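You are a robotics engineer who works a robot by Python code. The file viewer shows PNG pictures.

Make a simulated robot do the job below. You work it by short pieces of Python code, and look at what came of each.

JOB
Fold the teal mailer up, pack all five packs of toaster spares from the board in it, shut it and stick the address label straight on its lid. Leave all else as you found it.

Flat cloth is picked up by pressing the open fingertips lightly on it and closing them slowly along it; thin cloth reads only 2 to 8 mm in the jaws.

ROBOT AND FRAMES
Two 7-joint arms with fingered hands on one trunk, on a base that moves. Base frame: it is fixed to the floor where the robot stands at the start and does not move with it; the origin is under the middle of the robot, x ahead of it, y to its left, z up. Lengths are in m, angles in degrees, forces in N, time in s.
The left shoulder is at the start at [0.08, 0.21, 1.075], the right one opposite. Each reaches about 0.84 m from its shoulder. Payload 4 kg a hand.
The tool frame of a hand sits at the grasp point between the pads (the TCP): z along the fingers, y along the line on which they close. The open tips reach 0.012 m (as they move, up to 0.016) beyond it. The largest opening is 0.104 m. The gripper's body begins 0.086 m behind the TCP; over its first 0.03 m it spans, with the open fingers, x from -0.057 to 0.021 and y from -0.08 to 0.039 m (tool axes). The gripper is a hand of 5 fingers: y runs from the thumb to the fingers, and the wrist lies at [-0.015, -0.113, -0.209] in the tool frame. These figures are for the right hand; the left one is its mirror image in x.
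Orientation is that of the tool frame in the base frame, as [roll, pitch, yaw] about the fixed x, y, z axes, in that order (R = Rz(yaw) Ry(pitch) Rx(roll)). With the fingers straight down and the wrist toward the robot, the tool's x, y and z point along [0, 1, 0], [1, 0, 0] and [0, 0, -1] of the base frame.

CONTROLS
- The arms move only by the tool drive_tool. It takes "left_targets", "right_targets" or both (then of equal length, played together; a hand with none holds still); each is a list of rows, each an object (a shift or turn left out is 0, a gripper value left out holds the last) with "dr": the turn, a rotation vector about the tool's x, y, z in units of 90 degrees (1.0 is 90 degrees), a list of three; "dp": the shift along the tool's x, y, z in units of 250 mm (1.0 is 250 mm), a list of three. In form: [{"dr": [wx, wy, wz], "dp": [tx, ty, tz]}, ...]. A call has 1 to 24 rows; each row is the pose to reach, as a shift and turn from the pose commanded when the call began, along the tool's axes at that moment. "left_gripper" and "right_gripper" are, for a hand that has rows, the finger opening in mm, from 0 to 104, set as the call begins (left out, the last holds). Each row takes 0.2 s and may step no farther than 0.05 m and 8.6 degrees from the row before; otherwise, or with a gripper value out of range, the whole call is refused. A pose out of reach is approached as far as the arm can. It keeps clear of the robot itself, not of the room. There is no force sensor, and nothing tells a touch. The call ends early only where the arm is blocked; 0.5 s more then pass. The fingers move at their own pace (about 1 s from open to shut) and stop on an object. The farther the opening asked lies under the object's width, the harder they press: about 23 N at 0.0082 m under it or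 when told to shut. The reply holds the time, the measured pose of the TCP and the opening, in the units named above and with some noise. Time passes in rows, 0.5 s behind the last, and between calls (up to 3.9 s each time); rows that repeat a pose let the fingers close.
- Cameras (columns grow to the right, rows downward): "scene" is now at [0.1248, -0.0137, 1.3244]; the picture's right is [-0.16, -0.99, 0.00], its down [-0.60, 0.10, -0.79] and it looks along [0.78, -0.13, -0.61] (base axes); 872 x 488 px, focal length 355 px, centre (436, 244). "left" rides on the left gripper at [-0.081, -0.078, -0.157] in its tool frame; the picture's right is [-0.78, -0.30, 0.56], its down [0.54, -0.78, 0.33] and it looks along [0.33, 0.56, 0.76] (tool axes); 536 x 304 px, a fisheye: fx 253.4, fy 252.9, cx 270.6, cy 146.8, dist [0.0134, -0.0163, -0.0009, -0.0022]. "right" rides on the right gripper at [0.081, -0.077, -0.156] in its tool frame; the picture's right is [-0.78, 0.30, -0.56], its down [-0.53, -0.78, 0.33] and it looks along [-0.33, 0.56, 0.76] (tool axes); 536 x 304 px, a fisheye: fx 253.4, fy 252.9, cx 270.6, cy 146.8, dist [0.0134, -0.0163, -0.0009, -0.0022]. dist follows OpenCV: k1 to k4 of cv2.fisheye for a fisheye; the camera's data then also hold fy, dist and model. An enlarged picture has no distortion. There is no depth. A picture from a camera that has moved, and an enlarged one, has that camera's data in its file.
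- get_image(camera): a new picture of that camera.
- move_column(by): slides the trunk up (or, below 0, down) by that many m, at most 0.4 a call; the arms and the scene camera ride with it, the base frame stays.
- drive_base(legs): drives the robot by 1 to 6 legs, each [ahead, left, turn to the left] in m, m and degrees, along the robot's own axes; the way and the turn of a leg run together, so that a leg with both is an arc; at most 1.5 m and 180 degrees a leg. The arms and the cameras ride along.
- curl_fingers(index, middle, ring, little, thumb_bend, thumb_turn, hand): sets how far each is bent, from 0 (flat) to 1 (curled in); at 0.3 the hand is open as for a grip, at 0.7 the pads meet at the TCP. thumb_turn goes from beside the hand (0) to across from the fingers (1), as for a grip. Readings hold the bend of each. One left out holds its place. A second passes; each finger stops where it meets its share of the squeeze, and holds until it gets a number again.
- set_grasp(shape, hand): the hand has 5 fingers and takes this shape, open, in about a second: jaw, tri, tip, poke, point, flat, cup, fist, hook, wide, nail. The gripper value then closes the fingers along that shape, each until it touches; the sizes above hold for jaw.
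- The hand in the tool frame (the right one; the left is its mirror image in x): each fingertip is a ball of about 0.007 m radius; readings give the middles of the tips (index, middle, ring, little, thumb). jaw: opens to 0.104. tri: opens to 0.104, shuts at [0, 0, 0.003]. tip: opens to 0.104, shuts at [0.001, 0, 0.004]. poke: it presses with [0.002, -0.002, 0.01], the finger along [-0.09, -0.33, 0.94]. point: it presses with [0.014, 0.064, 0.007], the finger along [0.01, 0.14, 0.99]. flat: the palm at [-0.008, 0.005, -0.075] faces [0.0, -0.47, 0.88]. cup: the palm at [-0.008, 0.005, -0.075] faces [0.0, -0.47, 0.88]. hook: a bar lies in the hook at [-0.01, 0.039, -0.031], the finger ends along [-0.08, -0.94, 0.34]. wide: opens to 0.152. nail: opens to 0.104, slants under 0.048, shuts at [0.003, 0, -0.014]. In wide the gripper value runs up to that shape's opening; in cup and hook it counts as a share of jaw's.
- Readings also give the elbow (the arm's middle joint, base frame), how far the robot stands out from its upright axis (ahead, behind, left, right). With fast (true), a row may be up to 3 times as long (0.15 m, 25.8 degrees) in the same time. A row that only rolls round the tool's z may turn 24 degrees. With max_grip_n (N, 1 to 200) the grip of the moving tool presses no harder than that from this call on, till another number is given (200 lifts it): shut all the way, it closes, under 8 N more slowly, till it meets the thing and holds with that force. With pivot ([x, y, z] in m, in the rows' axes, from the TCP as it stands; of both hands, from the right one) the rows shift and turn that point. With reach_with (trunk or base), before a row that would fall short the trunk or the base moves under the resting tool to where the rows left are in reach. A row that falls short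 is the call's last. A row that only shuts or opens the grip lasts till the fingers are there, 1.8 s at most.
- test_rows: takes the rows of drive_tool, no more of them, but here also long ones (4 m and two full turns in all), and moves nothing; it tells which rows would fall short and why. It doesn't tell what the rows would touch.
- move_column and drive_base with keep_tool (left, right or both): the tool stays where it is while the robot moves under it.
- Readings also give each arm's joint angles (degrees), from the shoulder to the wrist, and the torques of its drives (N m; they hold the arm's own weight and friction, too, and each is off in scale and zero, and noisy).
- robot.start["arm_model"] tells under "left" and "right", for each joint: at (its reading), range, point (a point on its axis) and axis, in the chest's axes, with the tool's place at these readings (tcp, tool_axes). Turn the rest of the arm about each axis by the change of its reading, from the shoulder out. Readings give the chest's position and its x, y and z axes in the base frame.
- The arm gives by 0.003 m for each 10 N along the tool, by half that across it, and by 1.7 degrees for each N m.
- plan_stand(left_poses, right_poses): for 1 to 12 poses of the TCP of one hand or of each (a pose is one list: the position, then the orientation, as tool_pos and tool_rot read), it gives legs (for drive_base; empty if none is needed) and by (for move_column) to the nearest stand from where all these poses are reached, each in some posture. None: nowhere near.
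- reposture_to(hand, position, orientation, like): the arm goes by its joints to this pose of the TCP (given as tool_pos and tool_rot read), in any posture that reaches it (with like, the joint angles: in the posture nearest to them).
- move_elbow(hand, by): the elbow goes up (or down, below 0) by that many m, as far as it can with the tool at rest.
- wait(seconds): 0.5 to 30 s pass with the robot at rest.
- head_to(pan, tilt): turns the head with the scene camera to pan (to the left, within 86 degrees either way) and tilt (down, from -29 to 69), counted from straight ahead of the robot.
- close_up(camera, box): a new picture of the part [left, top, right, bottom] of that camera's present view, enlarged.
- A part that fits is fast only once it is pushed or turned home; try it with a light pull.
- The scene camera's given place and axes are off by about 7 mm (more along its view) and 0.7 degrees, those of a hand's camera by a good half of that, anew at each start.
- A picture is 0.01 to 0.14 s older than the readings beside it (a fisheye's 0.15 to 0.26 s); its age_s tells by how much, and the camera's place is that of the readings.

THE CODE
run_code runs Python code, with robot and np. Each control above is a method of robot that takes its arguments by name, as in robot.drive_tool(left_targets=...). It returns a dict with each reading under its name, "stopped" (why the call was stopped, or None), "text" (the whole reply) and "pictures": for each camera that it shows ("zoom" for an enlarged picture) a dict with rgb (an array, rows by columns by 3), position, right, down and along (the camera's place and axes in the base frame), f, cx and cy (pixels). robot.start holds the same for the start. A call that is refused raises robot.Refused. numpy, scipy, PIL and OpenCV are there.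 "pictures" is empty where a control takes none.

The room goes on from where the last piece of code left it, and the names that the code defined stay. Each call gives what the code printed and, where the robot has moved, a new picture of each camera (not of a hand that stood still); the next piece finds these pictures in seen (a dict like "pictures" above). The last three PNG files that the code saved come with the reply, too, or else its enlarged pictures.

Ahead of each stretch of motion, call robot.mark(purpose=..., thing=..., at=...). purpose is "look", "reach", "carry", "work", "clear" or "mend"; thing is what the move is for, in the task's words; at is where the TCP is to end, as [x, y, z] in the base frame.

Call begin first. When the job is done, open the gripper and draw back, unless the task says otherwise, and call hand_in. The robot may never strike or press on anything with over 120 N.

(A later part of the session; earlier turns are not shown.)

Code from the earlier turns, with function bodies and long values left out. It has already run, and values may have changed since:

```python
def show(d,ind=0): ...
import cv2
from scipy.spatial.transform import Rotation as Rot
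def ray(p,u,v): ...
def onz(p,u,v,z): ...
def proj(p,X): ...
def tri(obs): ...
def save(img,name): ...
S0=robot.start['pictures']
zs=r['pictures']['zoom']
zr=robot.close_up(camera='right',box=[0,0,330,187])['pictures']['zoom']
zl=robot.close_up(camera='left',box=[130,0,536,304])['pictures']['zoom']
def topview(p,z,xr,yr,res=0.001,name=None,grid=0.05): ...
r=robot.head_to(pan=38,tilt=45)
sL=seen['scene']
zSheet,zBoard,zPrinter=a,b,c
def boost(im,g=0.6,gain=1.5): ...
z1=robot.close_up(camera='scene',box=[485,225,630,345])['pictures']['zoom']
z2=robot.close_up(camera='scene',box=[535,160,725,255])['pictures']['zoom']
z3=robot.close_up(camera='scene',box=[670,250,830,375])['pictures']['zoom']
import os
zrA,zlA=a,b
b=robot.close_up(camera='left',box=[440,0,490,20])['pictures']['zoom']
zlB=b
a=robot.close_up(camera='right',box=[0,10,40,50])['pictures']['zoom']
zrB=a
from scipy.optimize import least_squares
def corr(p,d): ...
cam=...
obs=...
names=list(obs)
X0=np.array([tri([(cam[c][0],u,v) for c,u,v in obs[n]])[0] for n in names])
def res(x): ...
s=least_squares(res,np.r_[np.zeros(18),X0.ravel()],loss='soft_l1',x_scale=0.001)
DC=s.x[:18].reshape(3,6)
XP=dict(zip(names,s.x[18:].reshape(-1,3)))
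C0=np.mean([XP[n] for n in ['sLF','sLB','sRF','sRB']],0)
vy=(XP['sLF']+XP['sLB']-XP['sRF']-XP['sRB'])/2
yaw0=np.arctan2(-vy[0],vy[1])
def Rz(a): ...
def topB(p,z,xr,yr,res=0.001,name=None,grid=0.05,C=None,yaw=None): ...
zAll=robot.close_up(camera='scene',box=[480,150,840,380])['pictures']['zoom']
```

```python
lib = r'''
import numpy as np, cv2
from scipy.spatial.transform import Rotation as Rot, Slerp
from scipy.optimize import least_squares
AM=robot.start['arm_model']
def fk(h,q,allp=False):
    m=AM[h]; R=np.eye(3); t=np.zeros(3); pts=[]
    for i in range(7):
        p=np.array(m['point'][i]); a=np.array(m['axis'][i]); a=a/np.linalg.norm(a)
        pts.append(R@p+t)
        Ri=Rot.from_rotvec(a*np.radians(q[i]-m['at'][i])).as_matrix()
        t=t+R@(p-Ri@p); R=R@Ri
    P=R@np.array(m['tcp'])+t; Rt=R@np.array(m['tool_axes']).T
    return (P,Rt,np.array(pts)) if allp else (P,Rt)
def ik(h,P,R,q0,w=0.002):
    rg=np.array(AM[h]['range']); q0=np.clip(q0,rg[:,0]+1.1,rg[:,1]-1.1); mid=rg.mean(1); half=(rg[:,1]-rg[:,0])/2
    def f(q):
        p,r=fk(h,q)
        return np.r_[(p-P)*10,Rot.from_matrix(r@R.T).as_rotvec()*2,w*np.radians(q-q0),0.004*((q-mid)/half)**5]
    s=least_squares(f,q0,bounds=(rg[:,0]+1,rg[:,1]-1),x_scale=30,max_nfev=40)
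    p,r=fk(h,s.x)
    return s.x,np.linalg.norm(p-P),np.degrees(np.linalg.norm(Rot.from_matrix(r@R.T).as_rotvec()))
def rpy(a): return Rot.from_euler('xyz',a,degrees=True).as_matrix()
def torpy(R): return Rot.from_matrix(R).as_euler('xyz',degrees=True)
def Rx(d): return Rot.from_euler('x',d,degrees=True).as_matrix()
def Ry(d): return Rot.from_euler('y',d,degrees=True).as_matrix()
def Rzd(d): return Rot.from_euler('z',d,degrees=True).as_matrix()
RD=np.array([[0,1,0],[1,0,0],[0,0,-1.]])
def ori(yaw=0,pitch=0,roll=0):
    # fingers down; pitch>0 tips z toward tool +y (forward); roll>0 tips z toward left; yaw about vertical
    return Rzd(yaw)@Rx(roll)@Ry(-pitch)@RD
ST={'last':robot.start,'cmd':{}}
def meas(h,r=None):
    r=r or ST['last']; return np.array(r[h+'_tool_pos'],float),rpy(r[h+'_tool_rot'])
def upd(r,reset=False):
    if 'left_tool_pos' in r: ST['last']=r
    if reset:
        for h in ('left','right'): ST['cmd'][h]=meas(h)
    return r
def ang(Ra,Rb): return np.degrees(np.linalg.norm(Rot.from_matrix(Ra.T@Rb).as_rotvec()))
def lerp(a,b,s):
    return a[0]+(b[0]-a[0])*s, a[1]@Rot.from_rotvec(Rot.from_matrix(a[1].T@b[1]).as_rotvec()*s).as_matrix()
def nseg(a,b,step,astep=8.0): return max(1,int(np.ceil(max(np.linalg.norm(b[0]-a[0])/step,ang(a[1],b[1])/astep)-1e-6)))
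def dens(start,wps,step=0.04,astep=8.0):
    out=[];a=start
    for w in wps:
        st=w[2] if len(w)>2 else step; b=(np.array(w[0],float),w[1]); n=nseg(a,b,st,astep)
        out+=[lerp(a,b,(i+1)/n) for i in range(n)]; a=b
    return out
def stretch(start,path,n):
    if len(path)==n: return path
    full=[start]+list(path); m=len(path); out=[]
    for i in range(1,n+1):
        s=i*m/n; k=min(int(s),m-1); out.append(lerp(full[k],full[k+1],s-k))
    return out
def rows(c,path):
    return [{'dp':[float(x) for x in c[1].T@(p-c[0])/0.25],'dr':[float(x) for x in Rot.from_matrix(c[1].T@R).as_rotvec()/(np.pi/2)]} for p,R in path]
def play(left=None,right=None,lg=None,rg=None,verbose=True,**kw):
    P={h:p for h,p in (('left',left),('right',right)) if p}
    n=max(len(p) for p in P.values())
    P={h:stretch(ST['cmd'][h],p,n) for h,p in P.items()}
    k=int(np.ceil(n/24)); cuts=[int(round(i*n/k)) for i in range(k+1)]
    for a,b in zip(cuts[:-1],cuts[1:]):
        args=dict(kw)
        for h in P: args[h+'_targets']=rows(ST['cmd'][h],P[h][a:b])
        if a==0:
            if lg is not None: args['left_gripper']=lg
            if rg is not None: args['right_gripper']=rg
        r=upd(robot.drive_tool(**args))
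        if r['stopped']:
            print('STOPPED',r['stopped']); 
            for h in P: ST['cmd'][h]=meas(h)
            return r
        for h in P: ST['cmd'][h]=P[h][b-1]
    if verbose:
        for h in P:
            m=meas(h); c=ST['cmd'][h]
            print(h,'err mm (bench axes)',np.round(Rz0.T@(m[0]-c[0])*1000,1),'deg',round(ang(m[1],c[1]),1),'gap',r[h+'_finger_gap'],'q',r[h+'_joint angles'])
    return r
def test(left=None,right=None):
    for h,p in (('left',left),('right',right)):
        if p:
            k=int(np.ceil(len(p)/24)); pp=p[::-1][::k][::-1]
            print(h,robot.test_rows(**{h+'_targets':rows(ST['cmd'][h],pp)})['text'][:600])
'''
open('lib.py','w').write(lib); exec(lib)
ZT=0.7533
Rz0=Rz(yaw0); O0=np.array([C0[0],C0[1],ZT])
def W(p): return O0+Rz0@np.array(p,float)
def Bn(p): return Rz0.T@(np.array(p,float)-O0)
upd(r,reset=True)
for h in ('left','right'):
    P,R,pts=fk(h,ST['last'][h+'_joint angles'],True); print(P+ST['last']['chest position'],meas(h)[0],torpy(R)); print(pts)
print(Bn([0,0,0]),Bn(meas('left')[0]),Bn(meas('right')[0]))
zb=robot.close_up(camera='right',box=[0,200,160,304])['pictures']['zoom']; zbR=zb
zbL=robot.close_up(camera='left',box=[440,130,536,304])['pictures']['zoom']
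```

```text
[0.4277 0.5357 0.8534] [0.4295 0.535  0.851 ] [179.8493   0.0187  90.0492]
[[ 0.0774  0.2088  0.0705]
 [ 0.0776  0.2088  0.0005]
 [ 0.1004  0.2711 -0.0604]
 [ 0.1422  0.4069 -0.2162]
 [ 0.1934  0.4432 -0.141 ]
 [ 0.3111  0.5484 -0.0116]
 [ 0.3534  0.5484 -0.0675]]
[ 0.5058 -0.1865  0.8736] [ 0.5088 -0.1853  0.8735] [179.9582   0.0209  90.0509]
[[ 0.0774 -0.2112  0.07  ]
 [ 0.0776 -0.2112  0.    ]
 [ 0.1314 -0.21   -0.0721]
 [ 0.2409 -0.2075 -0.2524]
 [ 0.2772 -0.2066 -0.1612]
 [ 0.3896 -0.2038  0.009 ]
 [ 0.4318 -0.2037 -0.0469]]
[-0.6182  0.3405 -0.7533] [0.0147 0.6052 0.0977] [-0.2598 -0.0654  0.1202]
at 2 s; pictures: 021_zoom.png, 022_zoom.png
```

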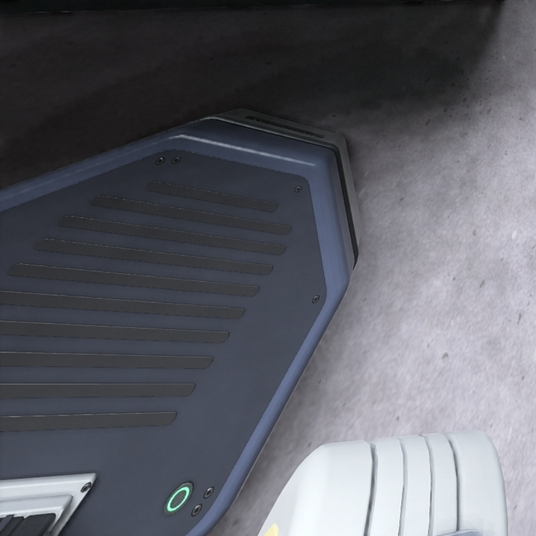

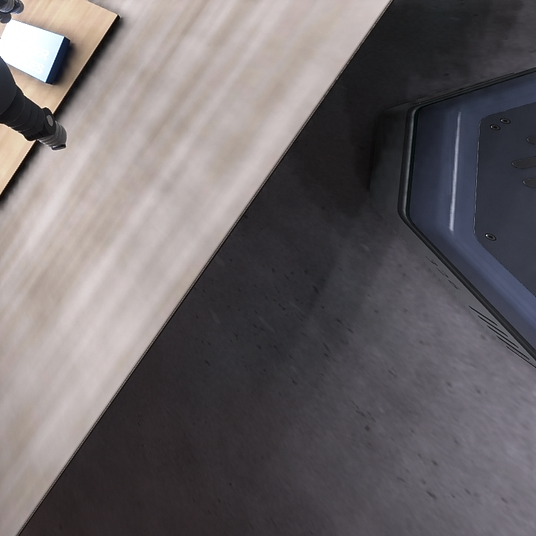

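```python
for z in (0.05,0.15,0.22):
    print(z,onz(zbR,240,108,z),onz(zbR,345,133,z),onz(zbR,358,262,z),onz(zbL,412,105,z),onz(zbL,398,212,z))
sc0=S0['scene']
print('ladder foot',[Bn(onz(sc0,u,v,0)) for u,v in [(640,365),(760,455),(800,485),(605,335)]])
print('wall base',[Bn(onz(sc0,u,v,0)) for u,v in [(520,245),(560,280)]])
print('drill',Bn(onz(sc0,540,385,0)),'bench leg',Bn(onz(sc0,487,428,0)),Bn(onz(sL,643,473,0)))
print('ball',Bn(onz(S0['right'],297,186,0.08)))
print('printer',[Bn(onz(corr(zPrinter,DC[0]),u,v,ZT)) for u,v in [(214,390),(514,399)]])
print('board',[Bn(onz(corr(zBoard,DC[0]),u,v,ZT+0.01)) for u,v in [(630,452),(738,126),(177,405)]])
print('left hand',Bn(meas('left')[0]))
```

```text
0.05 [0.2522 0.0881 0.05  ] [ 0.2581 -0.1098  0.05  ] [ 0.0637 -0.2796  0.05  ] [0.2496 0.0468 0.05  ] [0.0873 0.2173 0.05  ]
0.15 [0.2704 0.0683 0.15  ] [ 0.2757 -0.1095  0.15  ] [ 0.1012 -0.2619  0.15  ] [0.2601 0.0894 0.15  ] [0.1147 0.2421 0.15  ]
0.22 [0.2831 0.0544 0.22  ] [ 0.288  -0.1092  0.22  ] [ 0.1274 -0.2495  0.22  ] [0.2674 0.1192 0.22  ] [0.1339 0.2594 0.22  ]
ladder foot [array([-0.3573, -0.9511, -0.7533]), array([-0.7913, -0.9356, -0.7533]), array([-0.9024, -0.9317, -0.7533]), array([-0.1794, -0.976 , -0.7533])]
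wall base [array([ 0.5116, -1.1793, -0.7533]), array([ 0.1724, -1.1158, -0.7533])]
drill [-0.1565 -0.5437 -0.7533] bench leg [-0.1473 -0.2558 -0.7533] [-0.1173 -0.2617 -0.7533]
ball [-0.0792 -0.7895 -0.6733]
printer [array([0.1692, 0.4095, 0.    ]), array([0.1806, 0.2893, 0.    ])]
board [array([0.012 , 0.5173, 0.01  ]), array([0.3135, 0.5184, 0.01  ]), array([0.0113, 0.7661, 0.01  ])]
left hand [0.0147 0.6052 0.0977]
at 2 s; pictures: none, as the robot has not moved
```

```python
import time
TIP=np.array([0.02,0.10,-0.028])
def tp(tip,R,off): return (np.array(tip,float)-R@off,R)
mir=np.array([-1,1,1])
KR={'back0':tp([0.14,-0.115,-0.015],ori(85,25),TIP),'back1':tp([0.055,-0.10,0.06],ori(85,12),TIP),
    'front0':tp([-0.135,-0.04,-0.015],ori(70,20),TIP),'front1':tp([-0.06,-0.04,0.055],ori(70,12),TIP),
    'earF0':tp([-0.09,-0.175,0.035],ori(55,-10),TIP),'earF1':tp([-0.03,-0.11,0.035],ori(70,-10),TIP),
    'earB0':tp([0.10,-0.175,0.035],ori(85,0),TIP),'earB1':tp([0.03,-0.11,0.035],ori(85,-10),TIP),
    'side0':tp([0.0,-0.26,-0.015],ori(85,20),TIP),'side1':tp([0.0,-0.1,0.14],ori(85,10),TIP),
    'pinch':(np.array([0.01,-0.12,0.025]),ori(90,0)),'holdR':(np.array([0.0,-0.03,0.012]),ori(70,0))}
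KL={'drag0':(np.array([0.08,0.185,0.012]),ori(-25,0)),'drag1':(np.array([-0.005,0.02,0.012]),ori(-25,0)),
    'hold2':(np.array([0.0,0.04,0.012]),ori(-80,0)),
    'earF0':tp([-0.09,0.175,0.035],ori(-55,-10),TIP*mir),'earB0':tp([0.10,0.175,0.035],ori(-85,-10),TIP*mir),
    'side0':tp([-0.062,0.25,-0.012],ori(-30,10),TIP*mir),'side1':tp([0.0,0.1,0.14],ori(-85,10),TIP*mir),'pinch':(np.array([0.01,0.12,0.025]),ori(-90,0))}
def margin(h,q):
    rg=np.array(AM[h]['range']); return np.min(np.minimum(q-rg[:,0],rg[:,1]-q))
def evalstand(x,y,hd,dz,KL,KR,pr=False):
    Rr=Rzd(hd); ch=np.array([x,y,1.074+dz-ZT]); out=[]
    for h,K in (('left',KL),('right',KR)):
        for n,(p,R) in K.items():
            best=None
            for q0 in ([30,40,20,80,-20,-70,0],[20,60,-30,80,40,-70,-30],[20,60,30,80,-40,-70,30]):
                q,e,a=ik(h,Rr.T@(p-ch),Rr.T@R,np.array(q0,float),w=0.0003)
                sc=margin(h,q)-e*1000-a
                if best is None or sc>best[0]: best=(sc,q,e,a)
            out.append(best[0])
            if pr: print(h,n,round(best[0]),np.round(best[1]),np.round(Rr@fk(h,best[1],True)[2][3]+ch,2))
    return out
t=time.time()
evalstand(-0.43,0.0,0,0.05,KL,KR,True); print(time.time()-t)
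```

```text
left drag0 40 [ 47.  26. -53.  96.  30. -75. -13.] [-0.28  0.31  0.1 ]
left drag1 36 [ 26.  14. -60. 108.   5. -79.  13.] [-0.3   0.25  0.08]
left hold2 31 [ 32.  30. -56.  93.  54. -84. -47.] [-0.24  0.3   0.11]
left earF0 14 [ -66.  -27.   86.  121.   54. -101.  -53.] [-0.43  0.33  0.1 ]
left earB0 26 [ 43.  61. -63.  57.  78. -89. -79.] [-0.18  0.4   0.22]
left side0 39 [-10. -25.  52. 107.  64. -76. -75.] [-0.49  0.22  0.1 ]
left side1 26 [ 62.  52. -68.  89.  94. -89. -66.] [-0.26  0.42  0.18]
left pinch 27 [ 47.  42. -66.  88.  73. -88. -62.] [-0.23  0.36  0.14]
right back0 -10 [  19.   58.   -8.    3.   67.  -85. -122.] [-0.12 -0.29  0.2 ]
right back1 29 [ 49.  46. -60.  67.  87. -86. -81.] [-0.23 -0.38  0.16]
right front0 36 [-16. -24.  29. 103.  69. -79. -92.] [-0.49 -0.24  0.1 ]
right front1 16 [-34.  -2.  50. 110.  51. -99. -73.] [-0.38 -0.21  0.07]
right earF0 23 [-68. -37.  82. 121.  60. -92. -47.] [-0.44 -0.37  0.13]
right earF1 27 [ 74.  43. -83. 106.  64. -88. -45.] [-0.31 -0.41  0.15]
right earB0 28 [ 44.  59. -61.  51.  85. -87. -87.] [-0.18 -0.4   0.21]
right earB1 28 [ 52.  54. -72.  82.  75. -87. -63.] [-0.22 -0.41  0.19]
right side0 20 [  59.   50.  -66.   35.  100.  -95. -118.] [-0.25 -0.41  0.17]
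right side1 26 [ 62.  53. -68.  89.  94. -89. -65.] [-0.26 -0.43  0.18]
right pinch 29 [ 47.  44. -69.  88.  74. -86. -61.] [-0.23 -0.37  0.15]
right holdR 33 [ 31.  26. -56.  97.  46. -82. -37.] [-0.26 -0.29  0.1 ]
6.305094003677368
at 2 s; pictures: none, as the robot has not moved
```

```python
def legto(Bxy,hd=0):
    x,y,h=ST['last']['robot x, y, heading']; tgt=W([Bxy[0],Bxy[1],0])[:2]
    d=Rzd(-h)[:2,:2]@(tgt-[x,y]); th=np.radians(np.degrees(yaw0)+hd-h)
    V=np.eye(2) if abs(th)<1e-4 else np.array([[np.sin(th),-(1-np.cos(th))],[1-np.cos(th),np.sin(th)]])/th
    a=np.linalg.solve(V,d); return [float(a[0]),float(a[1]),float(np.degrees(th))]
leg=legto((-0.495,-0.19)); print(leg)
robot.mark(purpose='reach',thing='teal mailer',at=[float(v) for v in W([-0.065,0.345,0.098])])
r=upd(robot.drive_base(legs=[leg]),True); print(r['stopped'],r['robot x, y, heading'],Bn([*r['robot x, y, heading'][:2],0]))
r=upd(robot.head_to(pan=5,tilt=52),True)
print(Bn(meas('left')[0]),Bn(meas('right')[0]),r['chest position'])
```

```text
[0.25361335092377385, -0.4873982519685299, 28.345519642428656]
None [0.3637, -0.4061, 28.1] [-0.4928 -0.19   -0.7533]
[-0.0614  0.3419  0.0974] [ 0.0101 -0.3818  0.12  ] [0.3632, -0.4054, 1.0754]
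at 6 s; pictures: scene, right, left
```

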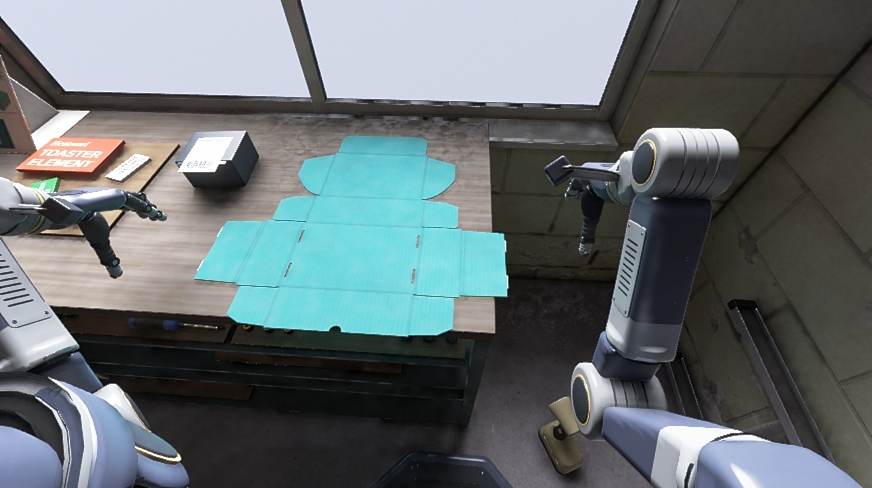

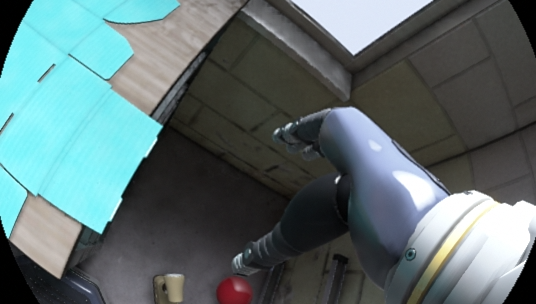

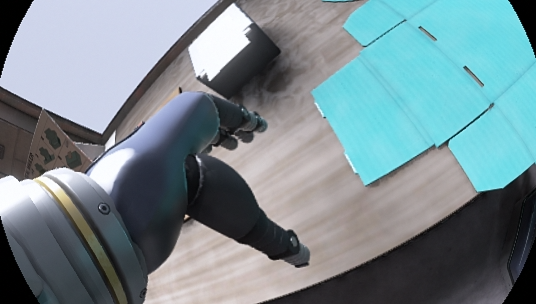

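```python
lib2=r'''
def _m(P): return [(x,-y) for x,y in P]
_FE=[(-0.0812,0.1215),(-0.0812,0.191),(-0.084,0.1945),(-0.139,0.1945),(-0.150,0.168),(-0.153,0.1215)]
_BE=[(0.0815,0.1215),(0.0815,0.191),(0.085,0.1945),(0.139,0.1945),(0.151,0.172),(0.155,0.1215)]
_WG=[(0.160,0.113),(0.163,0.13),(0.173,0.148),(0.19,0.163),(0.222,0.183),(0.277,0.183),(0.301,0.113)]
_SO=[(-0.0785,0.1245),(-0.0785,0.204),(0.0785,0.204),(0.0785,0.1245)]
_SR=[(-0.0745,0.204),(-0.0745,0.211),(0.0745,0.211),(0.0745,0.204)]
_SI=[(-0.0745,0.211),(-0.0712,0.2865),(0.0712,0.2865),(0.0745,0.211)]
# name: parent, hinge point, axis (positive = fold up), polygon
PAN={'base':(None,None,None,[(-0.0785,-0.1245),(-0.0785,0.1245),(0.0785,0.1245),(0.0785,-0.1245)]),
'F':('base',(-0.0785,0),(0,1,0),[(-0.0785,0.1215),(-0.1555,0.1215),(-0.1555,-0.1215),(-0.0785,-0.1215)]),
'FL':('F',(0,0.1215),(1,0,0),_FE),'FR':('F',(0,-0.1215),(-1,0,0),_m(_FE)),
'B':('base',(0.0785,0),(0,-1,0),[(0.0785,0.1215),(0.158,0.1215),(0.158,-0.1215),(0.0785,-0.1215)]),
'BL':('B',(0,0.1215),(1,0,0),_BE),'BR':('B',(0,-0.1215),(-1,0,0),_m(_BE)),
'lid':('B',(0.158,0),(0,-1,0),[(0.158,0.113),(0.308,0.113),(0.308,-0.113),(0.158,-0.113)]),
'WL':('lid',(0,0.113),(1,0,0),_WG),'WR':('lid',(0,-0.113),(-1,0,0),_m(_WG)),
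'T':('lid',(0.308,0),(0,-1,0),[(0.308,0.109),(0.362,0.108),(0.375,0.103),(0.381,0.09),(0.381,-0.09),(0.375,-0.103),(0.362,-0.108),(0.308,-0.109)]),
'L':('base',(0,0.1245),(1,0,0),_SO),'L1':('L',(0,0.204),(1,0,0),_SR),'L2':('L1',(0,0.211),(1,0,0),_SI),
'R':('base',(0,-0.1245),(-1,0,0),_m(_SO)),'R1':('R',(0,-0.204),(-1,0,0),_m(_SR)),'R2':('R1',(0,-0.211),(-1,0,0),_m(_SI))}
def frames(s):
    # s: dict with x,y,yaw (bench frame) and fold angles; gives panel -> (R,t) flat coords (z=0 mid plane) -> bench frame
    T={}
    for n,(par,hp,ax,poly) in PAN.items():
        if par is None:
            T[n]=(Rzd(s.get('yaw',0))@Rx(s.get('rx',0))@Ry(s.get('ry',0)),np.array([s.get('x',0),s.get('y',0),0.0015+s.get('z',0)])); continue
        Rp,tp_=T[par]; h=np.array([hp[0],hp[1],0.]); Rl=Rot.from_rotvec(np.array(ax,float)*np.radians(s.get(n,0))).as_matrix()
        T[n]=(Rp@Rl,tp_+Rp@(h-Rl@h))
    return T
def pp(s,n,x,y,z=0.0015,T=None):
    R,t=(T or frames(s))[n]; return R@np.array([x,y,z])+t
def Wn(P): return np.atleast_2d(P)@Rz0.T+O0
def cal(p,name): return corr(p,DC[{'scene':0,'left':1,'right':2}[name]])
def overlay(p,s,name=None,z=0.0015,up=1,col=(255,0,0),im=None,only=None):
    if im is None:
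        im=np.ascontiguousarray(p['rgb']).copy()
        if up!=1: im=cv2.resize(im,None,fx=up,fy=up,interpolation=cv2.INTER_CUBIC)
    T=frames(s)
    for n,(par,hp,ax,poly) in PAN.items():
        if only and n not in only: continue
        P=np.array([pp(s,n,x,y,z,T) for x,y in poly+poly[:1]])
        P=np.concatenate([np.linspace(a,b,6) for a,b in zip(P[:-1],P[1:])])
        uv=proj(p,Wn(P))*up+(up-1)/2
        if np.all(np.abs(uv)<1e4): cv2.polylines(im,[np.round(uv*16).astype(np.int32)],False,col,1,cv2.LINE_AA,4)
    if name: save(im,name)
    return im
def zoom(camn,box): return cal(robot.close_up(camera=camn,box=[int(v) for v in box])['pictures']['zoom'],camn)
def tipsB(h,r=None):
    r=r or ST['last']; p,R=meas(h,r); return np.array([Bn(p+R@np.array(t)) for t in r[h+'_fingertips']])
def marks(p,pts,im=None,up=1,col=(255,255,0),rad=0.007):
    if im is None: im=np.ascontiguousarray(p['rgb']).copy()
    for P in np.atleast_2d(pts):
        uv=proj(p,Wn(P))[0]*up+(up-1)/2; rr=rad*p['f']*up/abs((Wn(P)[0]-p['position'])@p['along'])
        if np.all(np.abs(uv)<1e4): cv2.circle(im,(int(round(uv[0])),int(round(uv[1]))),max(1,int(round(rr))),col,1,cv2.LINE_AA)
    return im
def PB(p,R): return (W(p),Rz0@R)
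def cmdB(h): return Bn(ST['cmd'][h][0]),Rz0.T@ST['cmd'][h][1]
def mark(purpose,thing,pB): robot.mark(purpose=purpose,thing=thing,at=[round(float(v),4) for v in W(pB)])
'''
open('lib2.py','w').write(lib2); exec(lib2)
S={}
zA=zoom('scene',[180,120,530,350]); overlay(zA,S,'o1.png')
zl1=zoom('left',[300,0,536,210]); save(marks(zl1,tipsB('left'),overlay(zl1,S)),'o2.png')
zh=zoom('scene',[20,170,220,290]); zh2=zoom('scene',[500,150,700,270])
save(np.vstack([marks(zh,tipsB('left')),marks(zh2,tipsB('right'))]),'o3.png')
```

```text
at 6 s; pictures: o1.png, o2.png, o3.png
```

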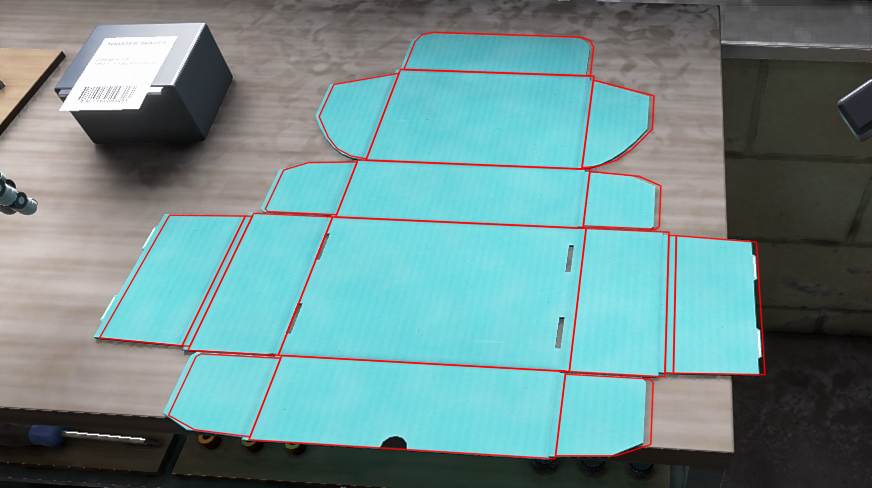

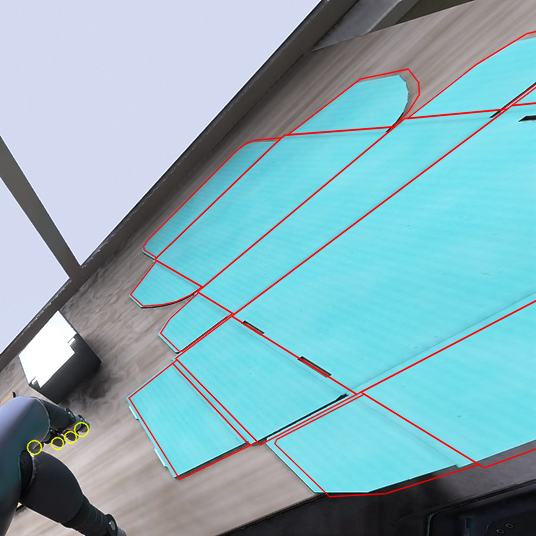

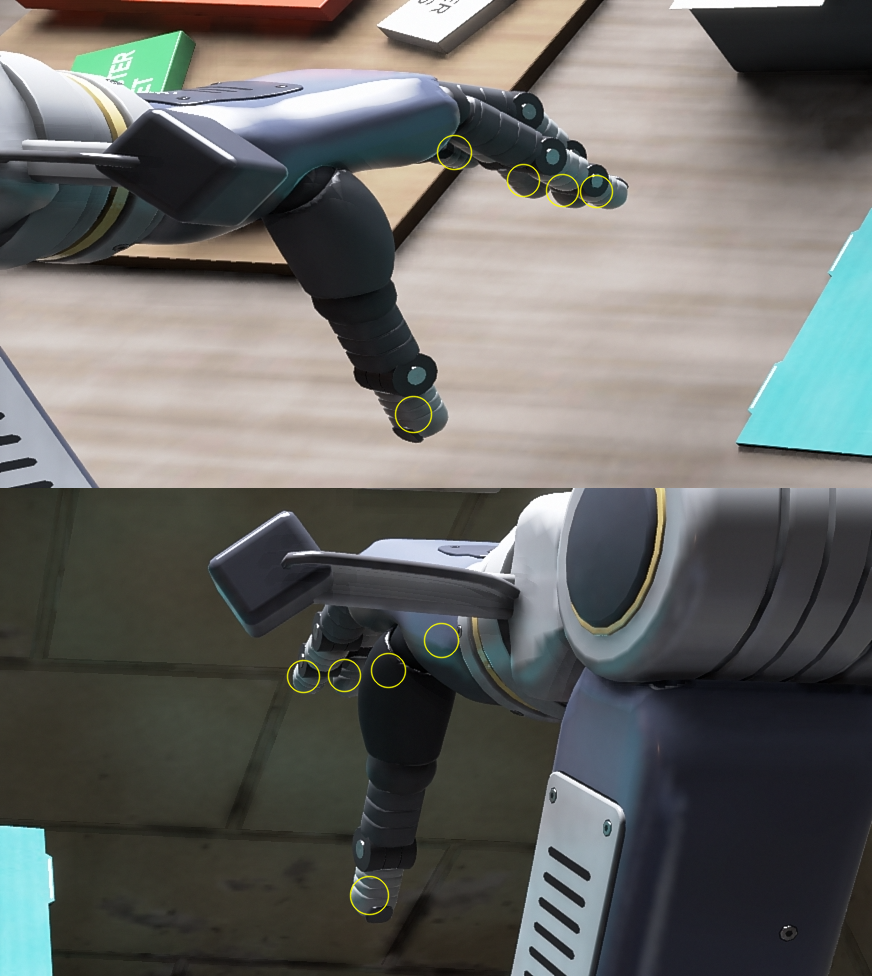

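```python
from scipy.ndimage import map_coordinates
def rawzoom(camn,box): return robot.close_up(camera=camn,box=[int(v) for v in box])['pictures']['zoom']
rA=rawzoom('scene',[180,120,530,350]); rA2=rawzoom('scene',[340,200,530,345]); rA3=rawzoom('scene',[185,200,375,345])
rl1=rawzoom('left',[310,0,536,200]); rl2=rawzoom('left',[310,40,440,190]); rr1=rawzoom('right',[0,0,180,260]); rr2=rawzoom('right',[20,60,170,240])
def teal(p):
    im=p['rgb'].astype(float); return (np.minimum(im[...,1],im[...,2])-im[...,0])
# straight free edges of the flat blank, left half (mirrored for right): p0,p1, outward normal is computed
E={'front':((-0.1555,0.02),(-0.1555,0.115)),'fear_end':((-0.135,0.1945),(-0.088,0.1945)),
 'in_front':((-0.0742,0.217),(-0.0714,0.282)),'in_end':((-0.018,0.2865),(0.018,0.2865)),'in_back':((0.0714,0.282),(0.0742,0.217)),
 'bear_end':((0.088,0.1945),(0.135,0.1945)),'wing_end':((0.227,0.183),(0.272,0.183)),'wing_far':((0.279,0.177),(0.299,0.119)),
 'tuck_side':((0.315,0.109),(0.357,0.108)),'tuck_end':((0.381,0.085),(0.381,0.0)),
 'slot_in':((-0.052,0.1155),(-0.03,0.1155)),'slot_out':((-0.03,0.1205),(-0.052,0.1205)),'slot_in2':((0.03,0.1155),(0.052,0.1155)),'slot_out2':((0.052,0.1205),(0.03,0.1205))}
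EN=list(E); SP=[]
for k,n in enumerate(EN):
    a,b=map(np.array,E[n]); d=(b-a)/np.linalg.norm(b-a); nr=np.array([-d[1],d[0]])
    for t in np.linspace(0,1,5):
        for sg in (1,-1):
            SP.append((k,(a+(b-a)*t)*[1,sg],nr*[1,sg]))
SK=np.array([s_[0] for s_ in SP]); SPp=np.array([s_[1] for s_ in SP]); SPn=np.array([s_[2] for s_ in SP])
views=[(zs,0,0),(zAll,0,0),(z1,0,0),(z2,0,0),(z3,0,0),(zlA,1,0),(zl,1,0),(zrA,2,0),(zr,2,0),(rA,0,1),(rA2,0,1),(rA3,0,1),(rl1,1,1),(rl2,1,1),(rr1,2,1),(rr2,2,1)]
TL=[teal(v[0]) for v in views]
def unpack(x): return x[:18].reshape(3,6),x[18:22],x[22:25],x[25:]
def pts3(x,st,off=0):
    d,bp,od,eo=unpack(x); P=SPp+SPn*(eo[SK]+off)[:,None]
    P=np.c_[P,np.zeros(len(P))]@Rz(bp[3]+st*od[2]).T+[bp[0]+st*od[0],bp[1]+st*od[1],0.003+bp[2]]
    return Wn(P)
def detect(x,rng):
    out=[]; offs=np.linspace(-rng,rng,61)
    for (p,ci,st),tl in zip(views,TL):
        q=corr(p,unpack(x)[0][ci]); UV=np.stack([proj(q,pts3(x,st,o)) for o in offs],1)
        H,Wd=tl.shape; ok=(UV[...,0].min(1)>2)&(UV[...,0].max(1)<Wd-3)&(UV[...,1].min(1)>2)&(UV[...,1].max(1)<H-3)
        V=map_coordinates(tl,[UV[...,1],UV[...,0]],order=1); idx=[];uv=[]
        for i in np.where(ok)[0]:
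            if rng>0.0026 and EN[SK[i]].startswith('slot'): continue
            v=V[i]; hi=v[:8].mean(); lo=max(v[-8:].mean(),0)
            if hi<45 or lo>15: continue
            th=(hi+lo)/2; j=np.argmax(v<th)
            if j<1: continue
            f=(v[j-1]-th)/(v[j-1]-v[j]); idx.append(i); uv.append(UV[i,j-1]*(1-f)+UV[i,j]*f)
        out.append((np.array(idx,int),np.array(uv).reshape(-1,2)))
    return out
def res2(x,det,sod):
    d,bp,od,eo=unpack(x); r=[]
    for (p,ci,st),(idx,uv) in zip(views,det):
        if len(idx)==0: continue
        q=corr(p,d[ci]); P=pts3(x,st)[idx]; a=proj(q,P)
        tang=np.c_[-SPn[idx,1],SPn[idx,0],np.zeros(len(idx))]@Rz0.T; b=proj(q,P+tang*0.005); t=b-a; t/=np.linalg.norm(t,axis=1)[:,None]
        e=(uv-a); r.append((e[:,0]*t[:,1]-e[:,1]*t[:,0])/1.5)
    sg=np.array([[.004,.004,.006,.007,.007,.007],[.0025,.0025,.0035,.004,.004,.004],[.0025,.0025,.0035,.004,.004,.004]])
    r+= [(d/sg).ravel(),od/sod,eo/0.002]
    return np.concatenate(r)
for sod in (np.array([1e-5]*3),np.array([0.01,0.01,0.01])):
    x=np.r_[DC.ravel(),np.zeros(4+3+len(EN))]
    for rng in (0.012,0.008,0.005,0.0025,0.0025):
        det=detect(x,rng); s2=least_squares(res2,x,args=(det,sod),loss='soft_l1',x_scale=0.001); x=s2.x
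    print([len(d_[0]) for d_ in det],'rms',np.sqrt(np.mean(s2.fun**2))*1.5)
    for u in unpack(x): print(u)
    if sod[0]<1e-3: xA=x.copy()
xB=x.copy()
```

```text
[93, 127, 45, 51, 43, 42, 17, 55, 60, 137, 52, 55, 63, 20, 45, 33] rms 0.4332037436619519
[[ 0.0025  0.0024 -0.0092 -0.0004 -0.0089  0.0131]
 [ 0.0015  0.005  -0.0096 -0.006  -0.0098  0.0003]
 [ 0.0016 -0.0026 -0.0128  0.0024  0.0006  0.0023]]
[-0.0058  0.0059  0.0076  0.0007]
[ 0.  0. -0.]
[-0.002  -0.0021 -0.0016 -0.0022  0.0006 -0.002  -0.002  -0.0024 -0.001  -0.0037 -0.0009  0.0014 -0.0009  0.0014]
[88, 127, 45, 51, 44, 43, 18, 55, 59, 135, 52, 55, 64, 21, 45, 33] rms 0.3479287614370211
[[ 0.0029  0.002  -0.0074 -0.0014 -0.0077  0.0146]
 [-0.0003  0.0056 -0.0017 -0.0046 -0.0097  0.0017]
 [ 0.002  -0.0034 -0.0059  0.0016  0.0008  0.0035]]
[ 0.0011  0.001  -0.0003 -0.0007]
[-0.0005  0.0061 -0.0006]
[ 0.0004  0.0002 -0.0001  0.0011  0.0008  0.0001 -0.      0.0001  0.0002 -0.0007  0.0004  0.      0.0004  0.    ]
at 6 s; pictures: 034_zoom.png, 035_zoom.png, 036_zoom.png
```

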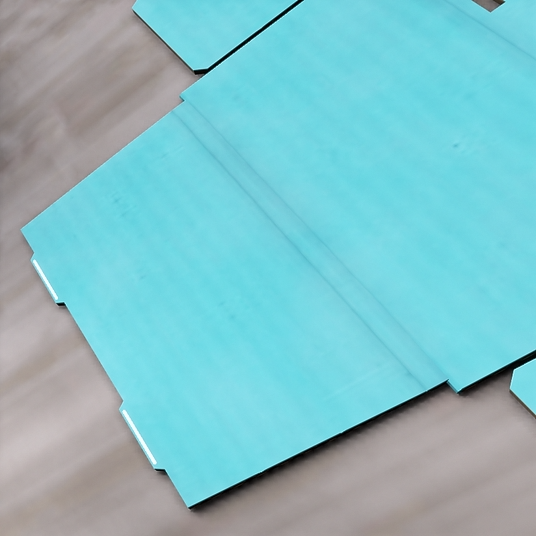

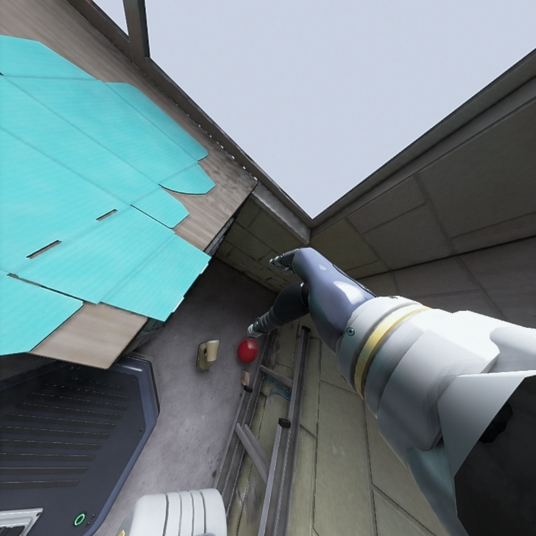

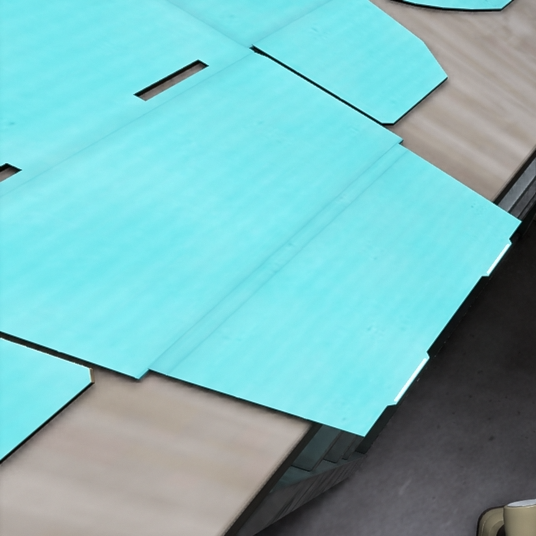

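```python
DC=unpack(xB)[0].copy()
def crop_tip(camn,h,i,half=12):
    p=cal(seen[camn],camn) if camn in seen else None
    P=tipsB(h)[i]; uv=proj(p,Wn(P))[0]
    raw=rawzoom(camn,[uv[0]-half,uv[1]-half,uv[0]+half,uv[1]+half]); q=cal(raw,camn); c=proj(q,Wn(P))[0]
    dist=np.linalg.norm(Wn(P)[0]-q['position'])
    # render a view looking straight at the tip, 0.2 mm per px
    o=q['position']; a=(Wn(P)[0]-o)/dist; rr=np.cross(q['down'],a); rr/=np.linalg.norm(rr); dd=np.cross(a,rr)
    g=(np.arange(200)-99.5)*0.0002; U,V=np.meshgrid(g,g)
    uvs=proj(q,Wn(P)[0]+U.reshape(-1,1)*rr+V.reshape(-1,1)*dd).astype(np.float32)
    im=cv2.remap(np.ascontiguousarray(raw['rgb']),uvs[:,0].reshape(200,200),uvs[:,1].reshape(200,200),cv2.INTER_CUBIC)
    im=np.clip(255*(im/255.)**0.6,0,255).astype(np.uint8); im=cv2.resize(im,None,fx=1.5,fy=1.5)
    cv2.circle(im,(150,150),52,(255,255,0),1); cv2.putText(im,f'{camn} {h} {i}',(5,15),0,0.5,(255,0,0),1)
    return im,(raw,Wn(P)[0],rr,dd)
print(seen.keys())
L_=[crop_tip('scene','left',0,20),crop_tip('scene','left',4,20),crop_tip('scene','right',0,20),crop_tip('scene','right',4,20),
    crop_tip('left','left',0,25),crop_tip('left','left',4,25),crop_tip('right','right',0,25),crop_tip('right','right',4,25)]
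save(np.vstack([np.hstack([l[0] for l in L_[:4]]),np.hstack([l[0] for l in L_[4:]])]),'tips.png')
```

```text
dict_keys(['scene', 'right', 'left'])
at 6 s; pictures: tips.png
```

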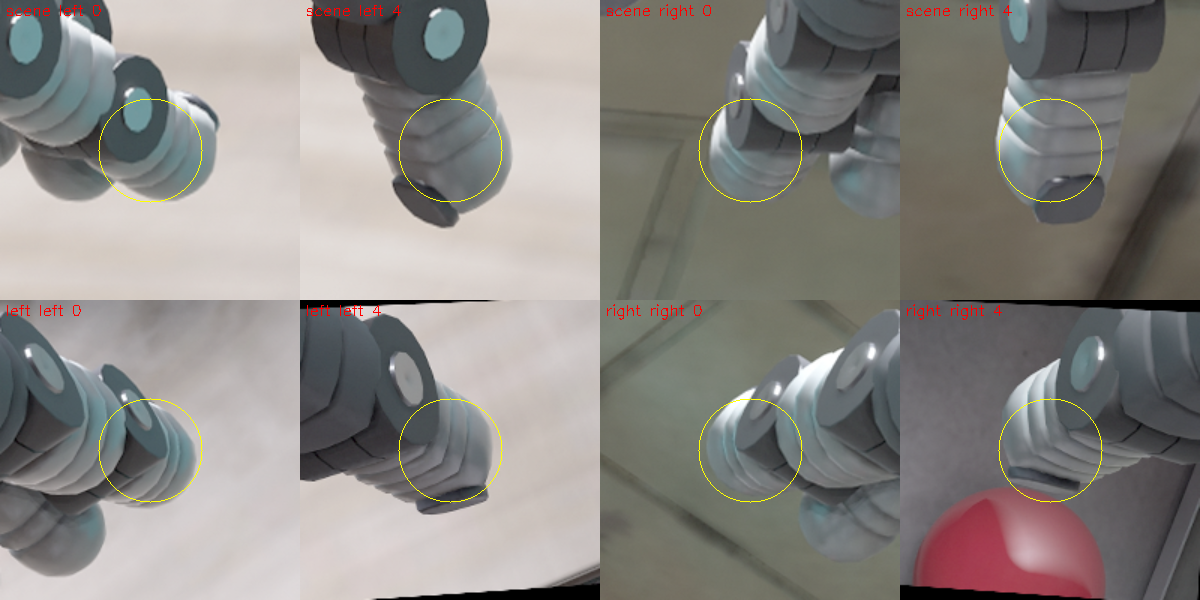

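```python
offs=[(13,-3),(5,5),(10,-2),(5,0),(-7,5),(-8,5),(7,-5),(5,-12)]; cis=[0]*4+[1,1,2,2]
TO=[]
for (im,(raw,P,rr,dd)),(du,dv),ci in zip(L_,offs,cis):
    uv=proj(corr(raw,DC[ci]),P+(rr*du+dd*dv)*0.0002/1.5)[0]; TO.append((raw,ci,uv,P,rr,dd))
def res3(x,det,sod):
    d=unpack(x)[0]; r=[res2(x,det,sod)]
    for raw,ci,uv,P,rr,dd in TO:
        o,dr=ray(corr(raw,d[ci]),*uv); e=(o+dr*((P-o)@dr))-P; r.append(np.array([e@rr,e@dd])/0.0009)
    return np.concatenate(r)
x=xB.copy()
for rng in (0.0025,0.0025):
    det=detect(x,rng); s2=least_squares(res3,x,args=(det,np.array([.01,.01,.01])),loss='soft_l1',x_scale=0.001); x=s2.x
for u in unpack(x): print(u)
print(s2.fun[-16:])
DC,bp,od,eo=[u.copy() for u in unpack(x)]
O0=W([bp[0]+od[0],bp[1]+od[1],bp[2]]); yaw0=yaw0+bp[3]+od[2]; Rz0=Rz(yaw0); ZT=O0[2]; print(O0,np.degrees(yaw0))
def onB(p,u,v,z=0): return Bn(onz(p,u,v,ZT+z))
q=cal(rA,'scene'); print('edge',onB(q,733,452),onB(q,724,150),onB(q,20,410),onB(q,140,416))
print(cmdB('left')[0],torpy(cmdB('left')[1]),cmdB('right')[0])
```

```text
[[ 0.0026  0.0021 -0.0076 -0.0015 -0.0078  0.0145]
 [ 0.0002  0.0054 -0.0031 -0.0044 -0.009   0.0018]
 [ 0.0014 -0.0028 -0.0074  0.0019  0.0008  0.0039]]
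[-0.0009  0.0023  0.0015 -0.0006]
[-0.0002  0.0045 -0.0008]
[-0.0004 -0.0004 -0.0007  0.0002  0.0008 -0.0005 -0.0006 -0.0006 -0.0001 -0.0015  0.0001  0.0004  0.      0.0004]
[ 1.43   -0.2267  0.2546  0.9571  1.1589 -0.2302  0.4517  0.1224 -0.39    0.4307 -0.3538  1.1837  0.4719 -0.3064 -0.1306 -0.5816]
[0.7015 0.0018 0.7548] 28.463931582938333
edge [-0.1389 -0.2641  0.    ] [ 0.1977 -0.2643  0.    ] [-0.1411  0.3149  0.    ] [-0.1398  0.2136  0.    ]
[-0.0607  0.335   0.0959] [-179.9       0.2      89.5361] [ 0.0118 -0.3886  0.1185]
at 6 s; pictures: none, as the robot has not moved
```

```python
Rl=ori(-20,0)
mark('reach','teal mailer base panel',[-0.003,0.02,0.03])
pl=dens(ST['cmd']['left'],[PB([-0.02,0.12,0.075],ori(-14,0)),PB([-0.003,0.02,0.032],Rl)],0.04)
r=play(left=pl,lg=60)
print(r['left_fingertips']); print(tipsB('left')); print(r['left_joint torques'])
mark('reach','teal mailer back wall',cmdB('right')[0])
r=upd(robot.set_grasp(shape='point',hand='right')); print(r['right_bend'],r['right_fingertips'])
r=upd(robot.curl_fingers(index=0.0,hand='right')); print(r['right_bend'],r['right_fingertips'])
z=zoom('scene',[500,110,760,290])
```

```text
left err mm (bench axes) [ 1.6 -0.9 -0.5] deg 0.3 gap 0.061 q [43.4, 27.2, -39.9, 107.4, 29.0, -90.7, -10.3]
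[[-0.0065, 0.037, 0.004], [0.0113, 0.0372, 0.0048], [0.0268, 0.0378, 0.0004], [0.042, 0.0389, -0.0121], [0.001, -0.0387, 0.0036]]
[[ 0.0312  0.0004  0.0273]
 [ 0.0374  0.0171  0.0266]
 [ 0.0433  0.0315  0.031 ]
 [ 0.0496  0.0453  0.0435]
 [-0.0374  0.0332  0.0281]]
[1.1, 7.62, 1.96, 6.32, 0.12, 0.69, 0.23]
[0.26, 0.98, 0.98, 0.96, 1.0, 0.6] [[0.0141, 0.0629, 0.001], [-0.01, -0.0079, -0.0551], [-0.0251, -0.01, -0.0588], [-0.0377, -0.01, -0.0612], [0.0181, 0.0343, -0.0273]]
[0.14, 1.0, 1.0, 1.0, 1.0, 0.87] [[0.0095, 0.0801, -0.0078], [-0.0099, -0.007, -0.0564], [-0.0251, -0.0094, -0.0629], [-0.0369, -0.0098, -0.0672], [0.0173, 0.0322, -0.0277]]
at 13 s; pictures: scene, right, left, 048_zoom.png
```

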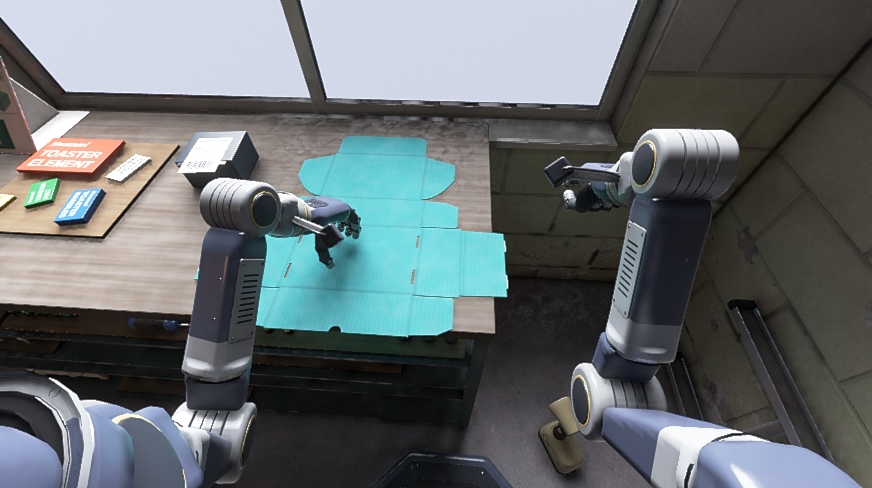

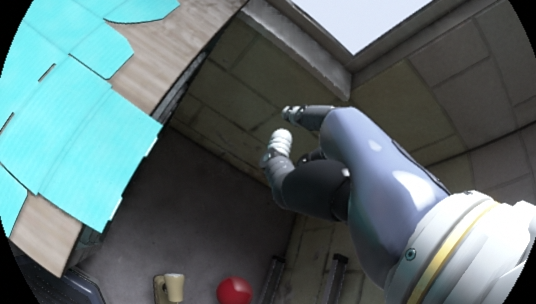

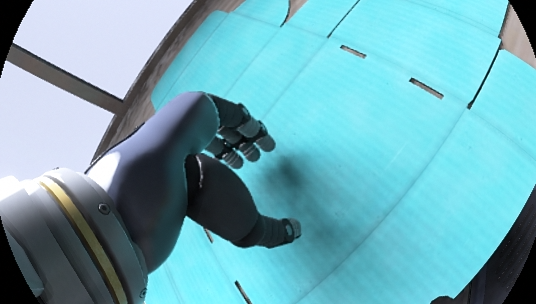

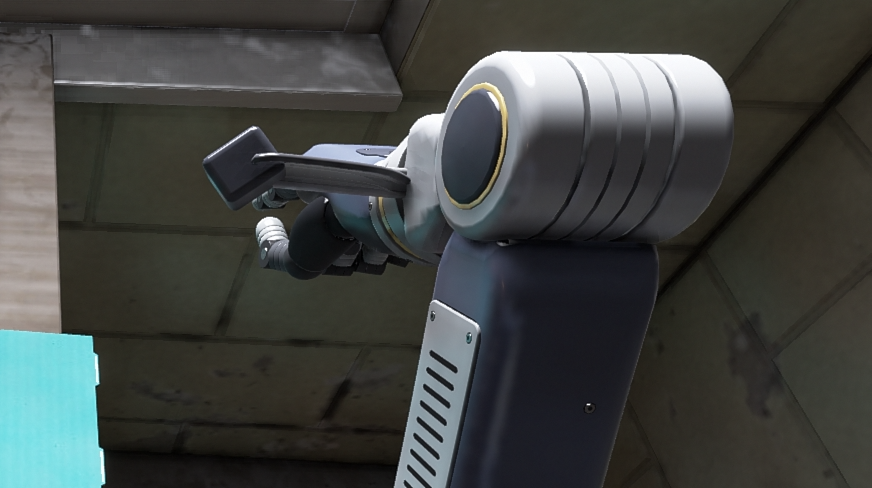

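```python
mark('work','teal mailer base panel',[-0.003,0.02,0.012])
r=play(left=dens(ST['cmd']['left'],[PB([-0.003,0.02,0.018],Rl,),(*PB([-0.003,0.02,0.0125],Rl),0.003)],0.008))
print(r['left_fingertips']); print(tipsB('left')); print(r['left_joint torques'])
print(r['right_bend'],r['right_fingertips'])
```

```text
left err mm (bench axes) [ 1.8 -2.3  7.7] deg 0.2 gap 0.0604 q [44.0, 25.0, -40.2, 106.7, 28.1, -88.4, -12.1]
[[-0.0065, 0.037, 0.004], [0.0113, 0.0372, 0.0048], [0.0268, 0.0378, 0.0004], [0.042, 0.0389, -0.0121], [0.001, -0.0387, 0.0036]]
[[ 0.0313 -0.0011  0.0163]
 [ 0.0376  0.0156  0.0155]
 [ 0.0435  0.0299  0.02  ]
 [ 0.0496  0.0438  0.0325]
 [-0.0372  0.0318  0.0166]]
[1.32, 3.56, 0.47, 1.32, -0.63, -0.79, 0.04]
[0.04, 1.0, 1.0, 1.0, 1.0, 0.87] [[0.0108, 0.0918, -0.018], [-0.0099, -0.007, -0.0564], [-0.0251, -0.0094, -0.0629], [-0.0369, -0.0098, -0.0672], [0.0173, 0.0322, -0.0277]]
at 14 s; pictures: scene, right, left
```

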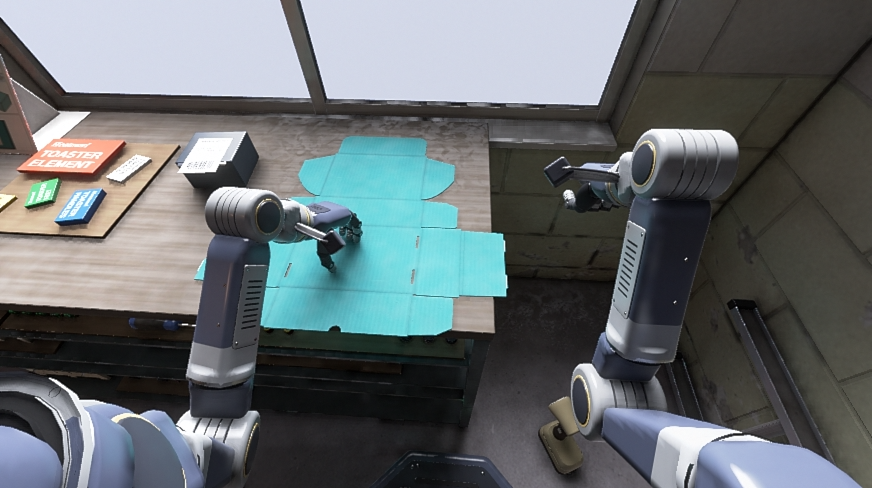

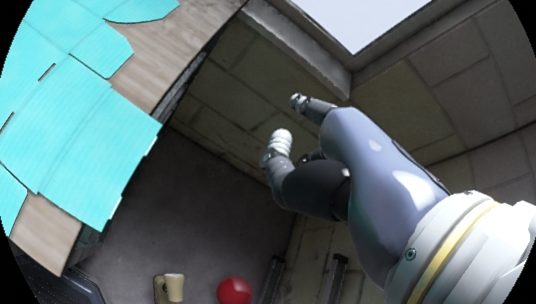

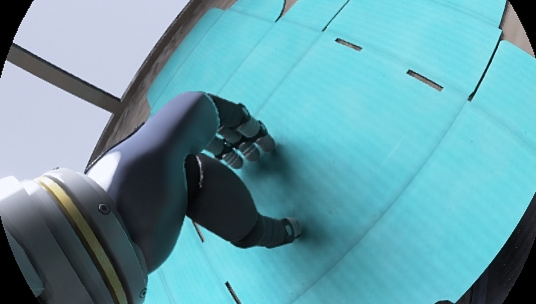

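```python
O0_old,Rz0_old=O0.copy(),Rz0.copy()
rl3=rawzoom('left',[180,0,500,200]); rl4=rawzoom('left',[320,20,470,110]); rl5=rawzoom('left',[200,170,340,300])
views+=[(rl3,1,1),(rl4,1,1),(rl5,1,1)]; TL=[teal(v[0]) for v in views]
x=np.r_[DC.ravel(),0.0002,-0.0045,0,0.0008,-0.0002,0.0045,-0.0008,eo]
for rng in (0.008,0.005,0.0025,0.0025):
    det=detect(x,rng); s2=least_squares(res3,x,args=(det,np.array([.01,.01,.01])),loss='soft_l1',x_scale=0.001); x=s2.x
print([len(d_[0]) for d_ in det],'rms',np.sqrt(np.mean(s2.fun**2))*1.5)
for u in unpack(x): print(u)
t1=crop_tip('left','left',4,30); t2=crop_tip('left','left',0,30); t3=crop_tip('scene','left',4,20); t4=crop_tip('scene','left',0,20)
save(np.hstack([t1[0],t2[0],t3[0],t4[0]]),'tips.png'); save(rl5['rgb'],'a.png'); save(rl3['rgb'],'b.png')
```

```text
[88, 127, 45, 51, 43, 42, 18, 56, 70, 136, 52, 55, 64, 20, 45, 33, 53, 26, 14] rms 0.4553978157252144
[[ 0.0025  0.0011 -0.0083 -0.0024 -0.0082  0.0142]
 [ 0.0016  0.0042 -0.0066 -0.0045 -0.0076  0.0016]
 [ 0.0017 -0.003  -0.0107  0.0017 -0.0009  0.0024]]
[-0.0038 -0.0018  0.0047  0.0019]
[ 0.0005  0.0008 -0.0013]
[-0.002  -0.0018 -0.0018 -0.0019  0.0006 -0.0019 -0.0019 -0.0027 -0.001  -0.0042 -0.0008  0.0012 -0.0008  0.0012]
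at 14 s; pictures: tips.png, a.png, b.png
```

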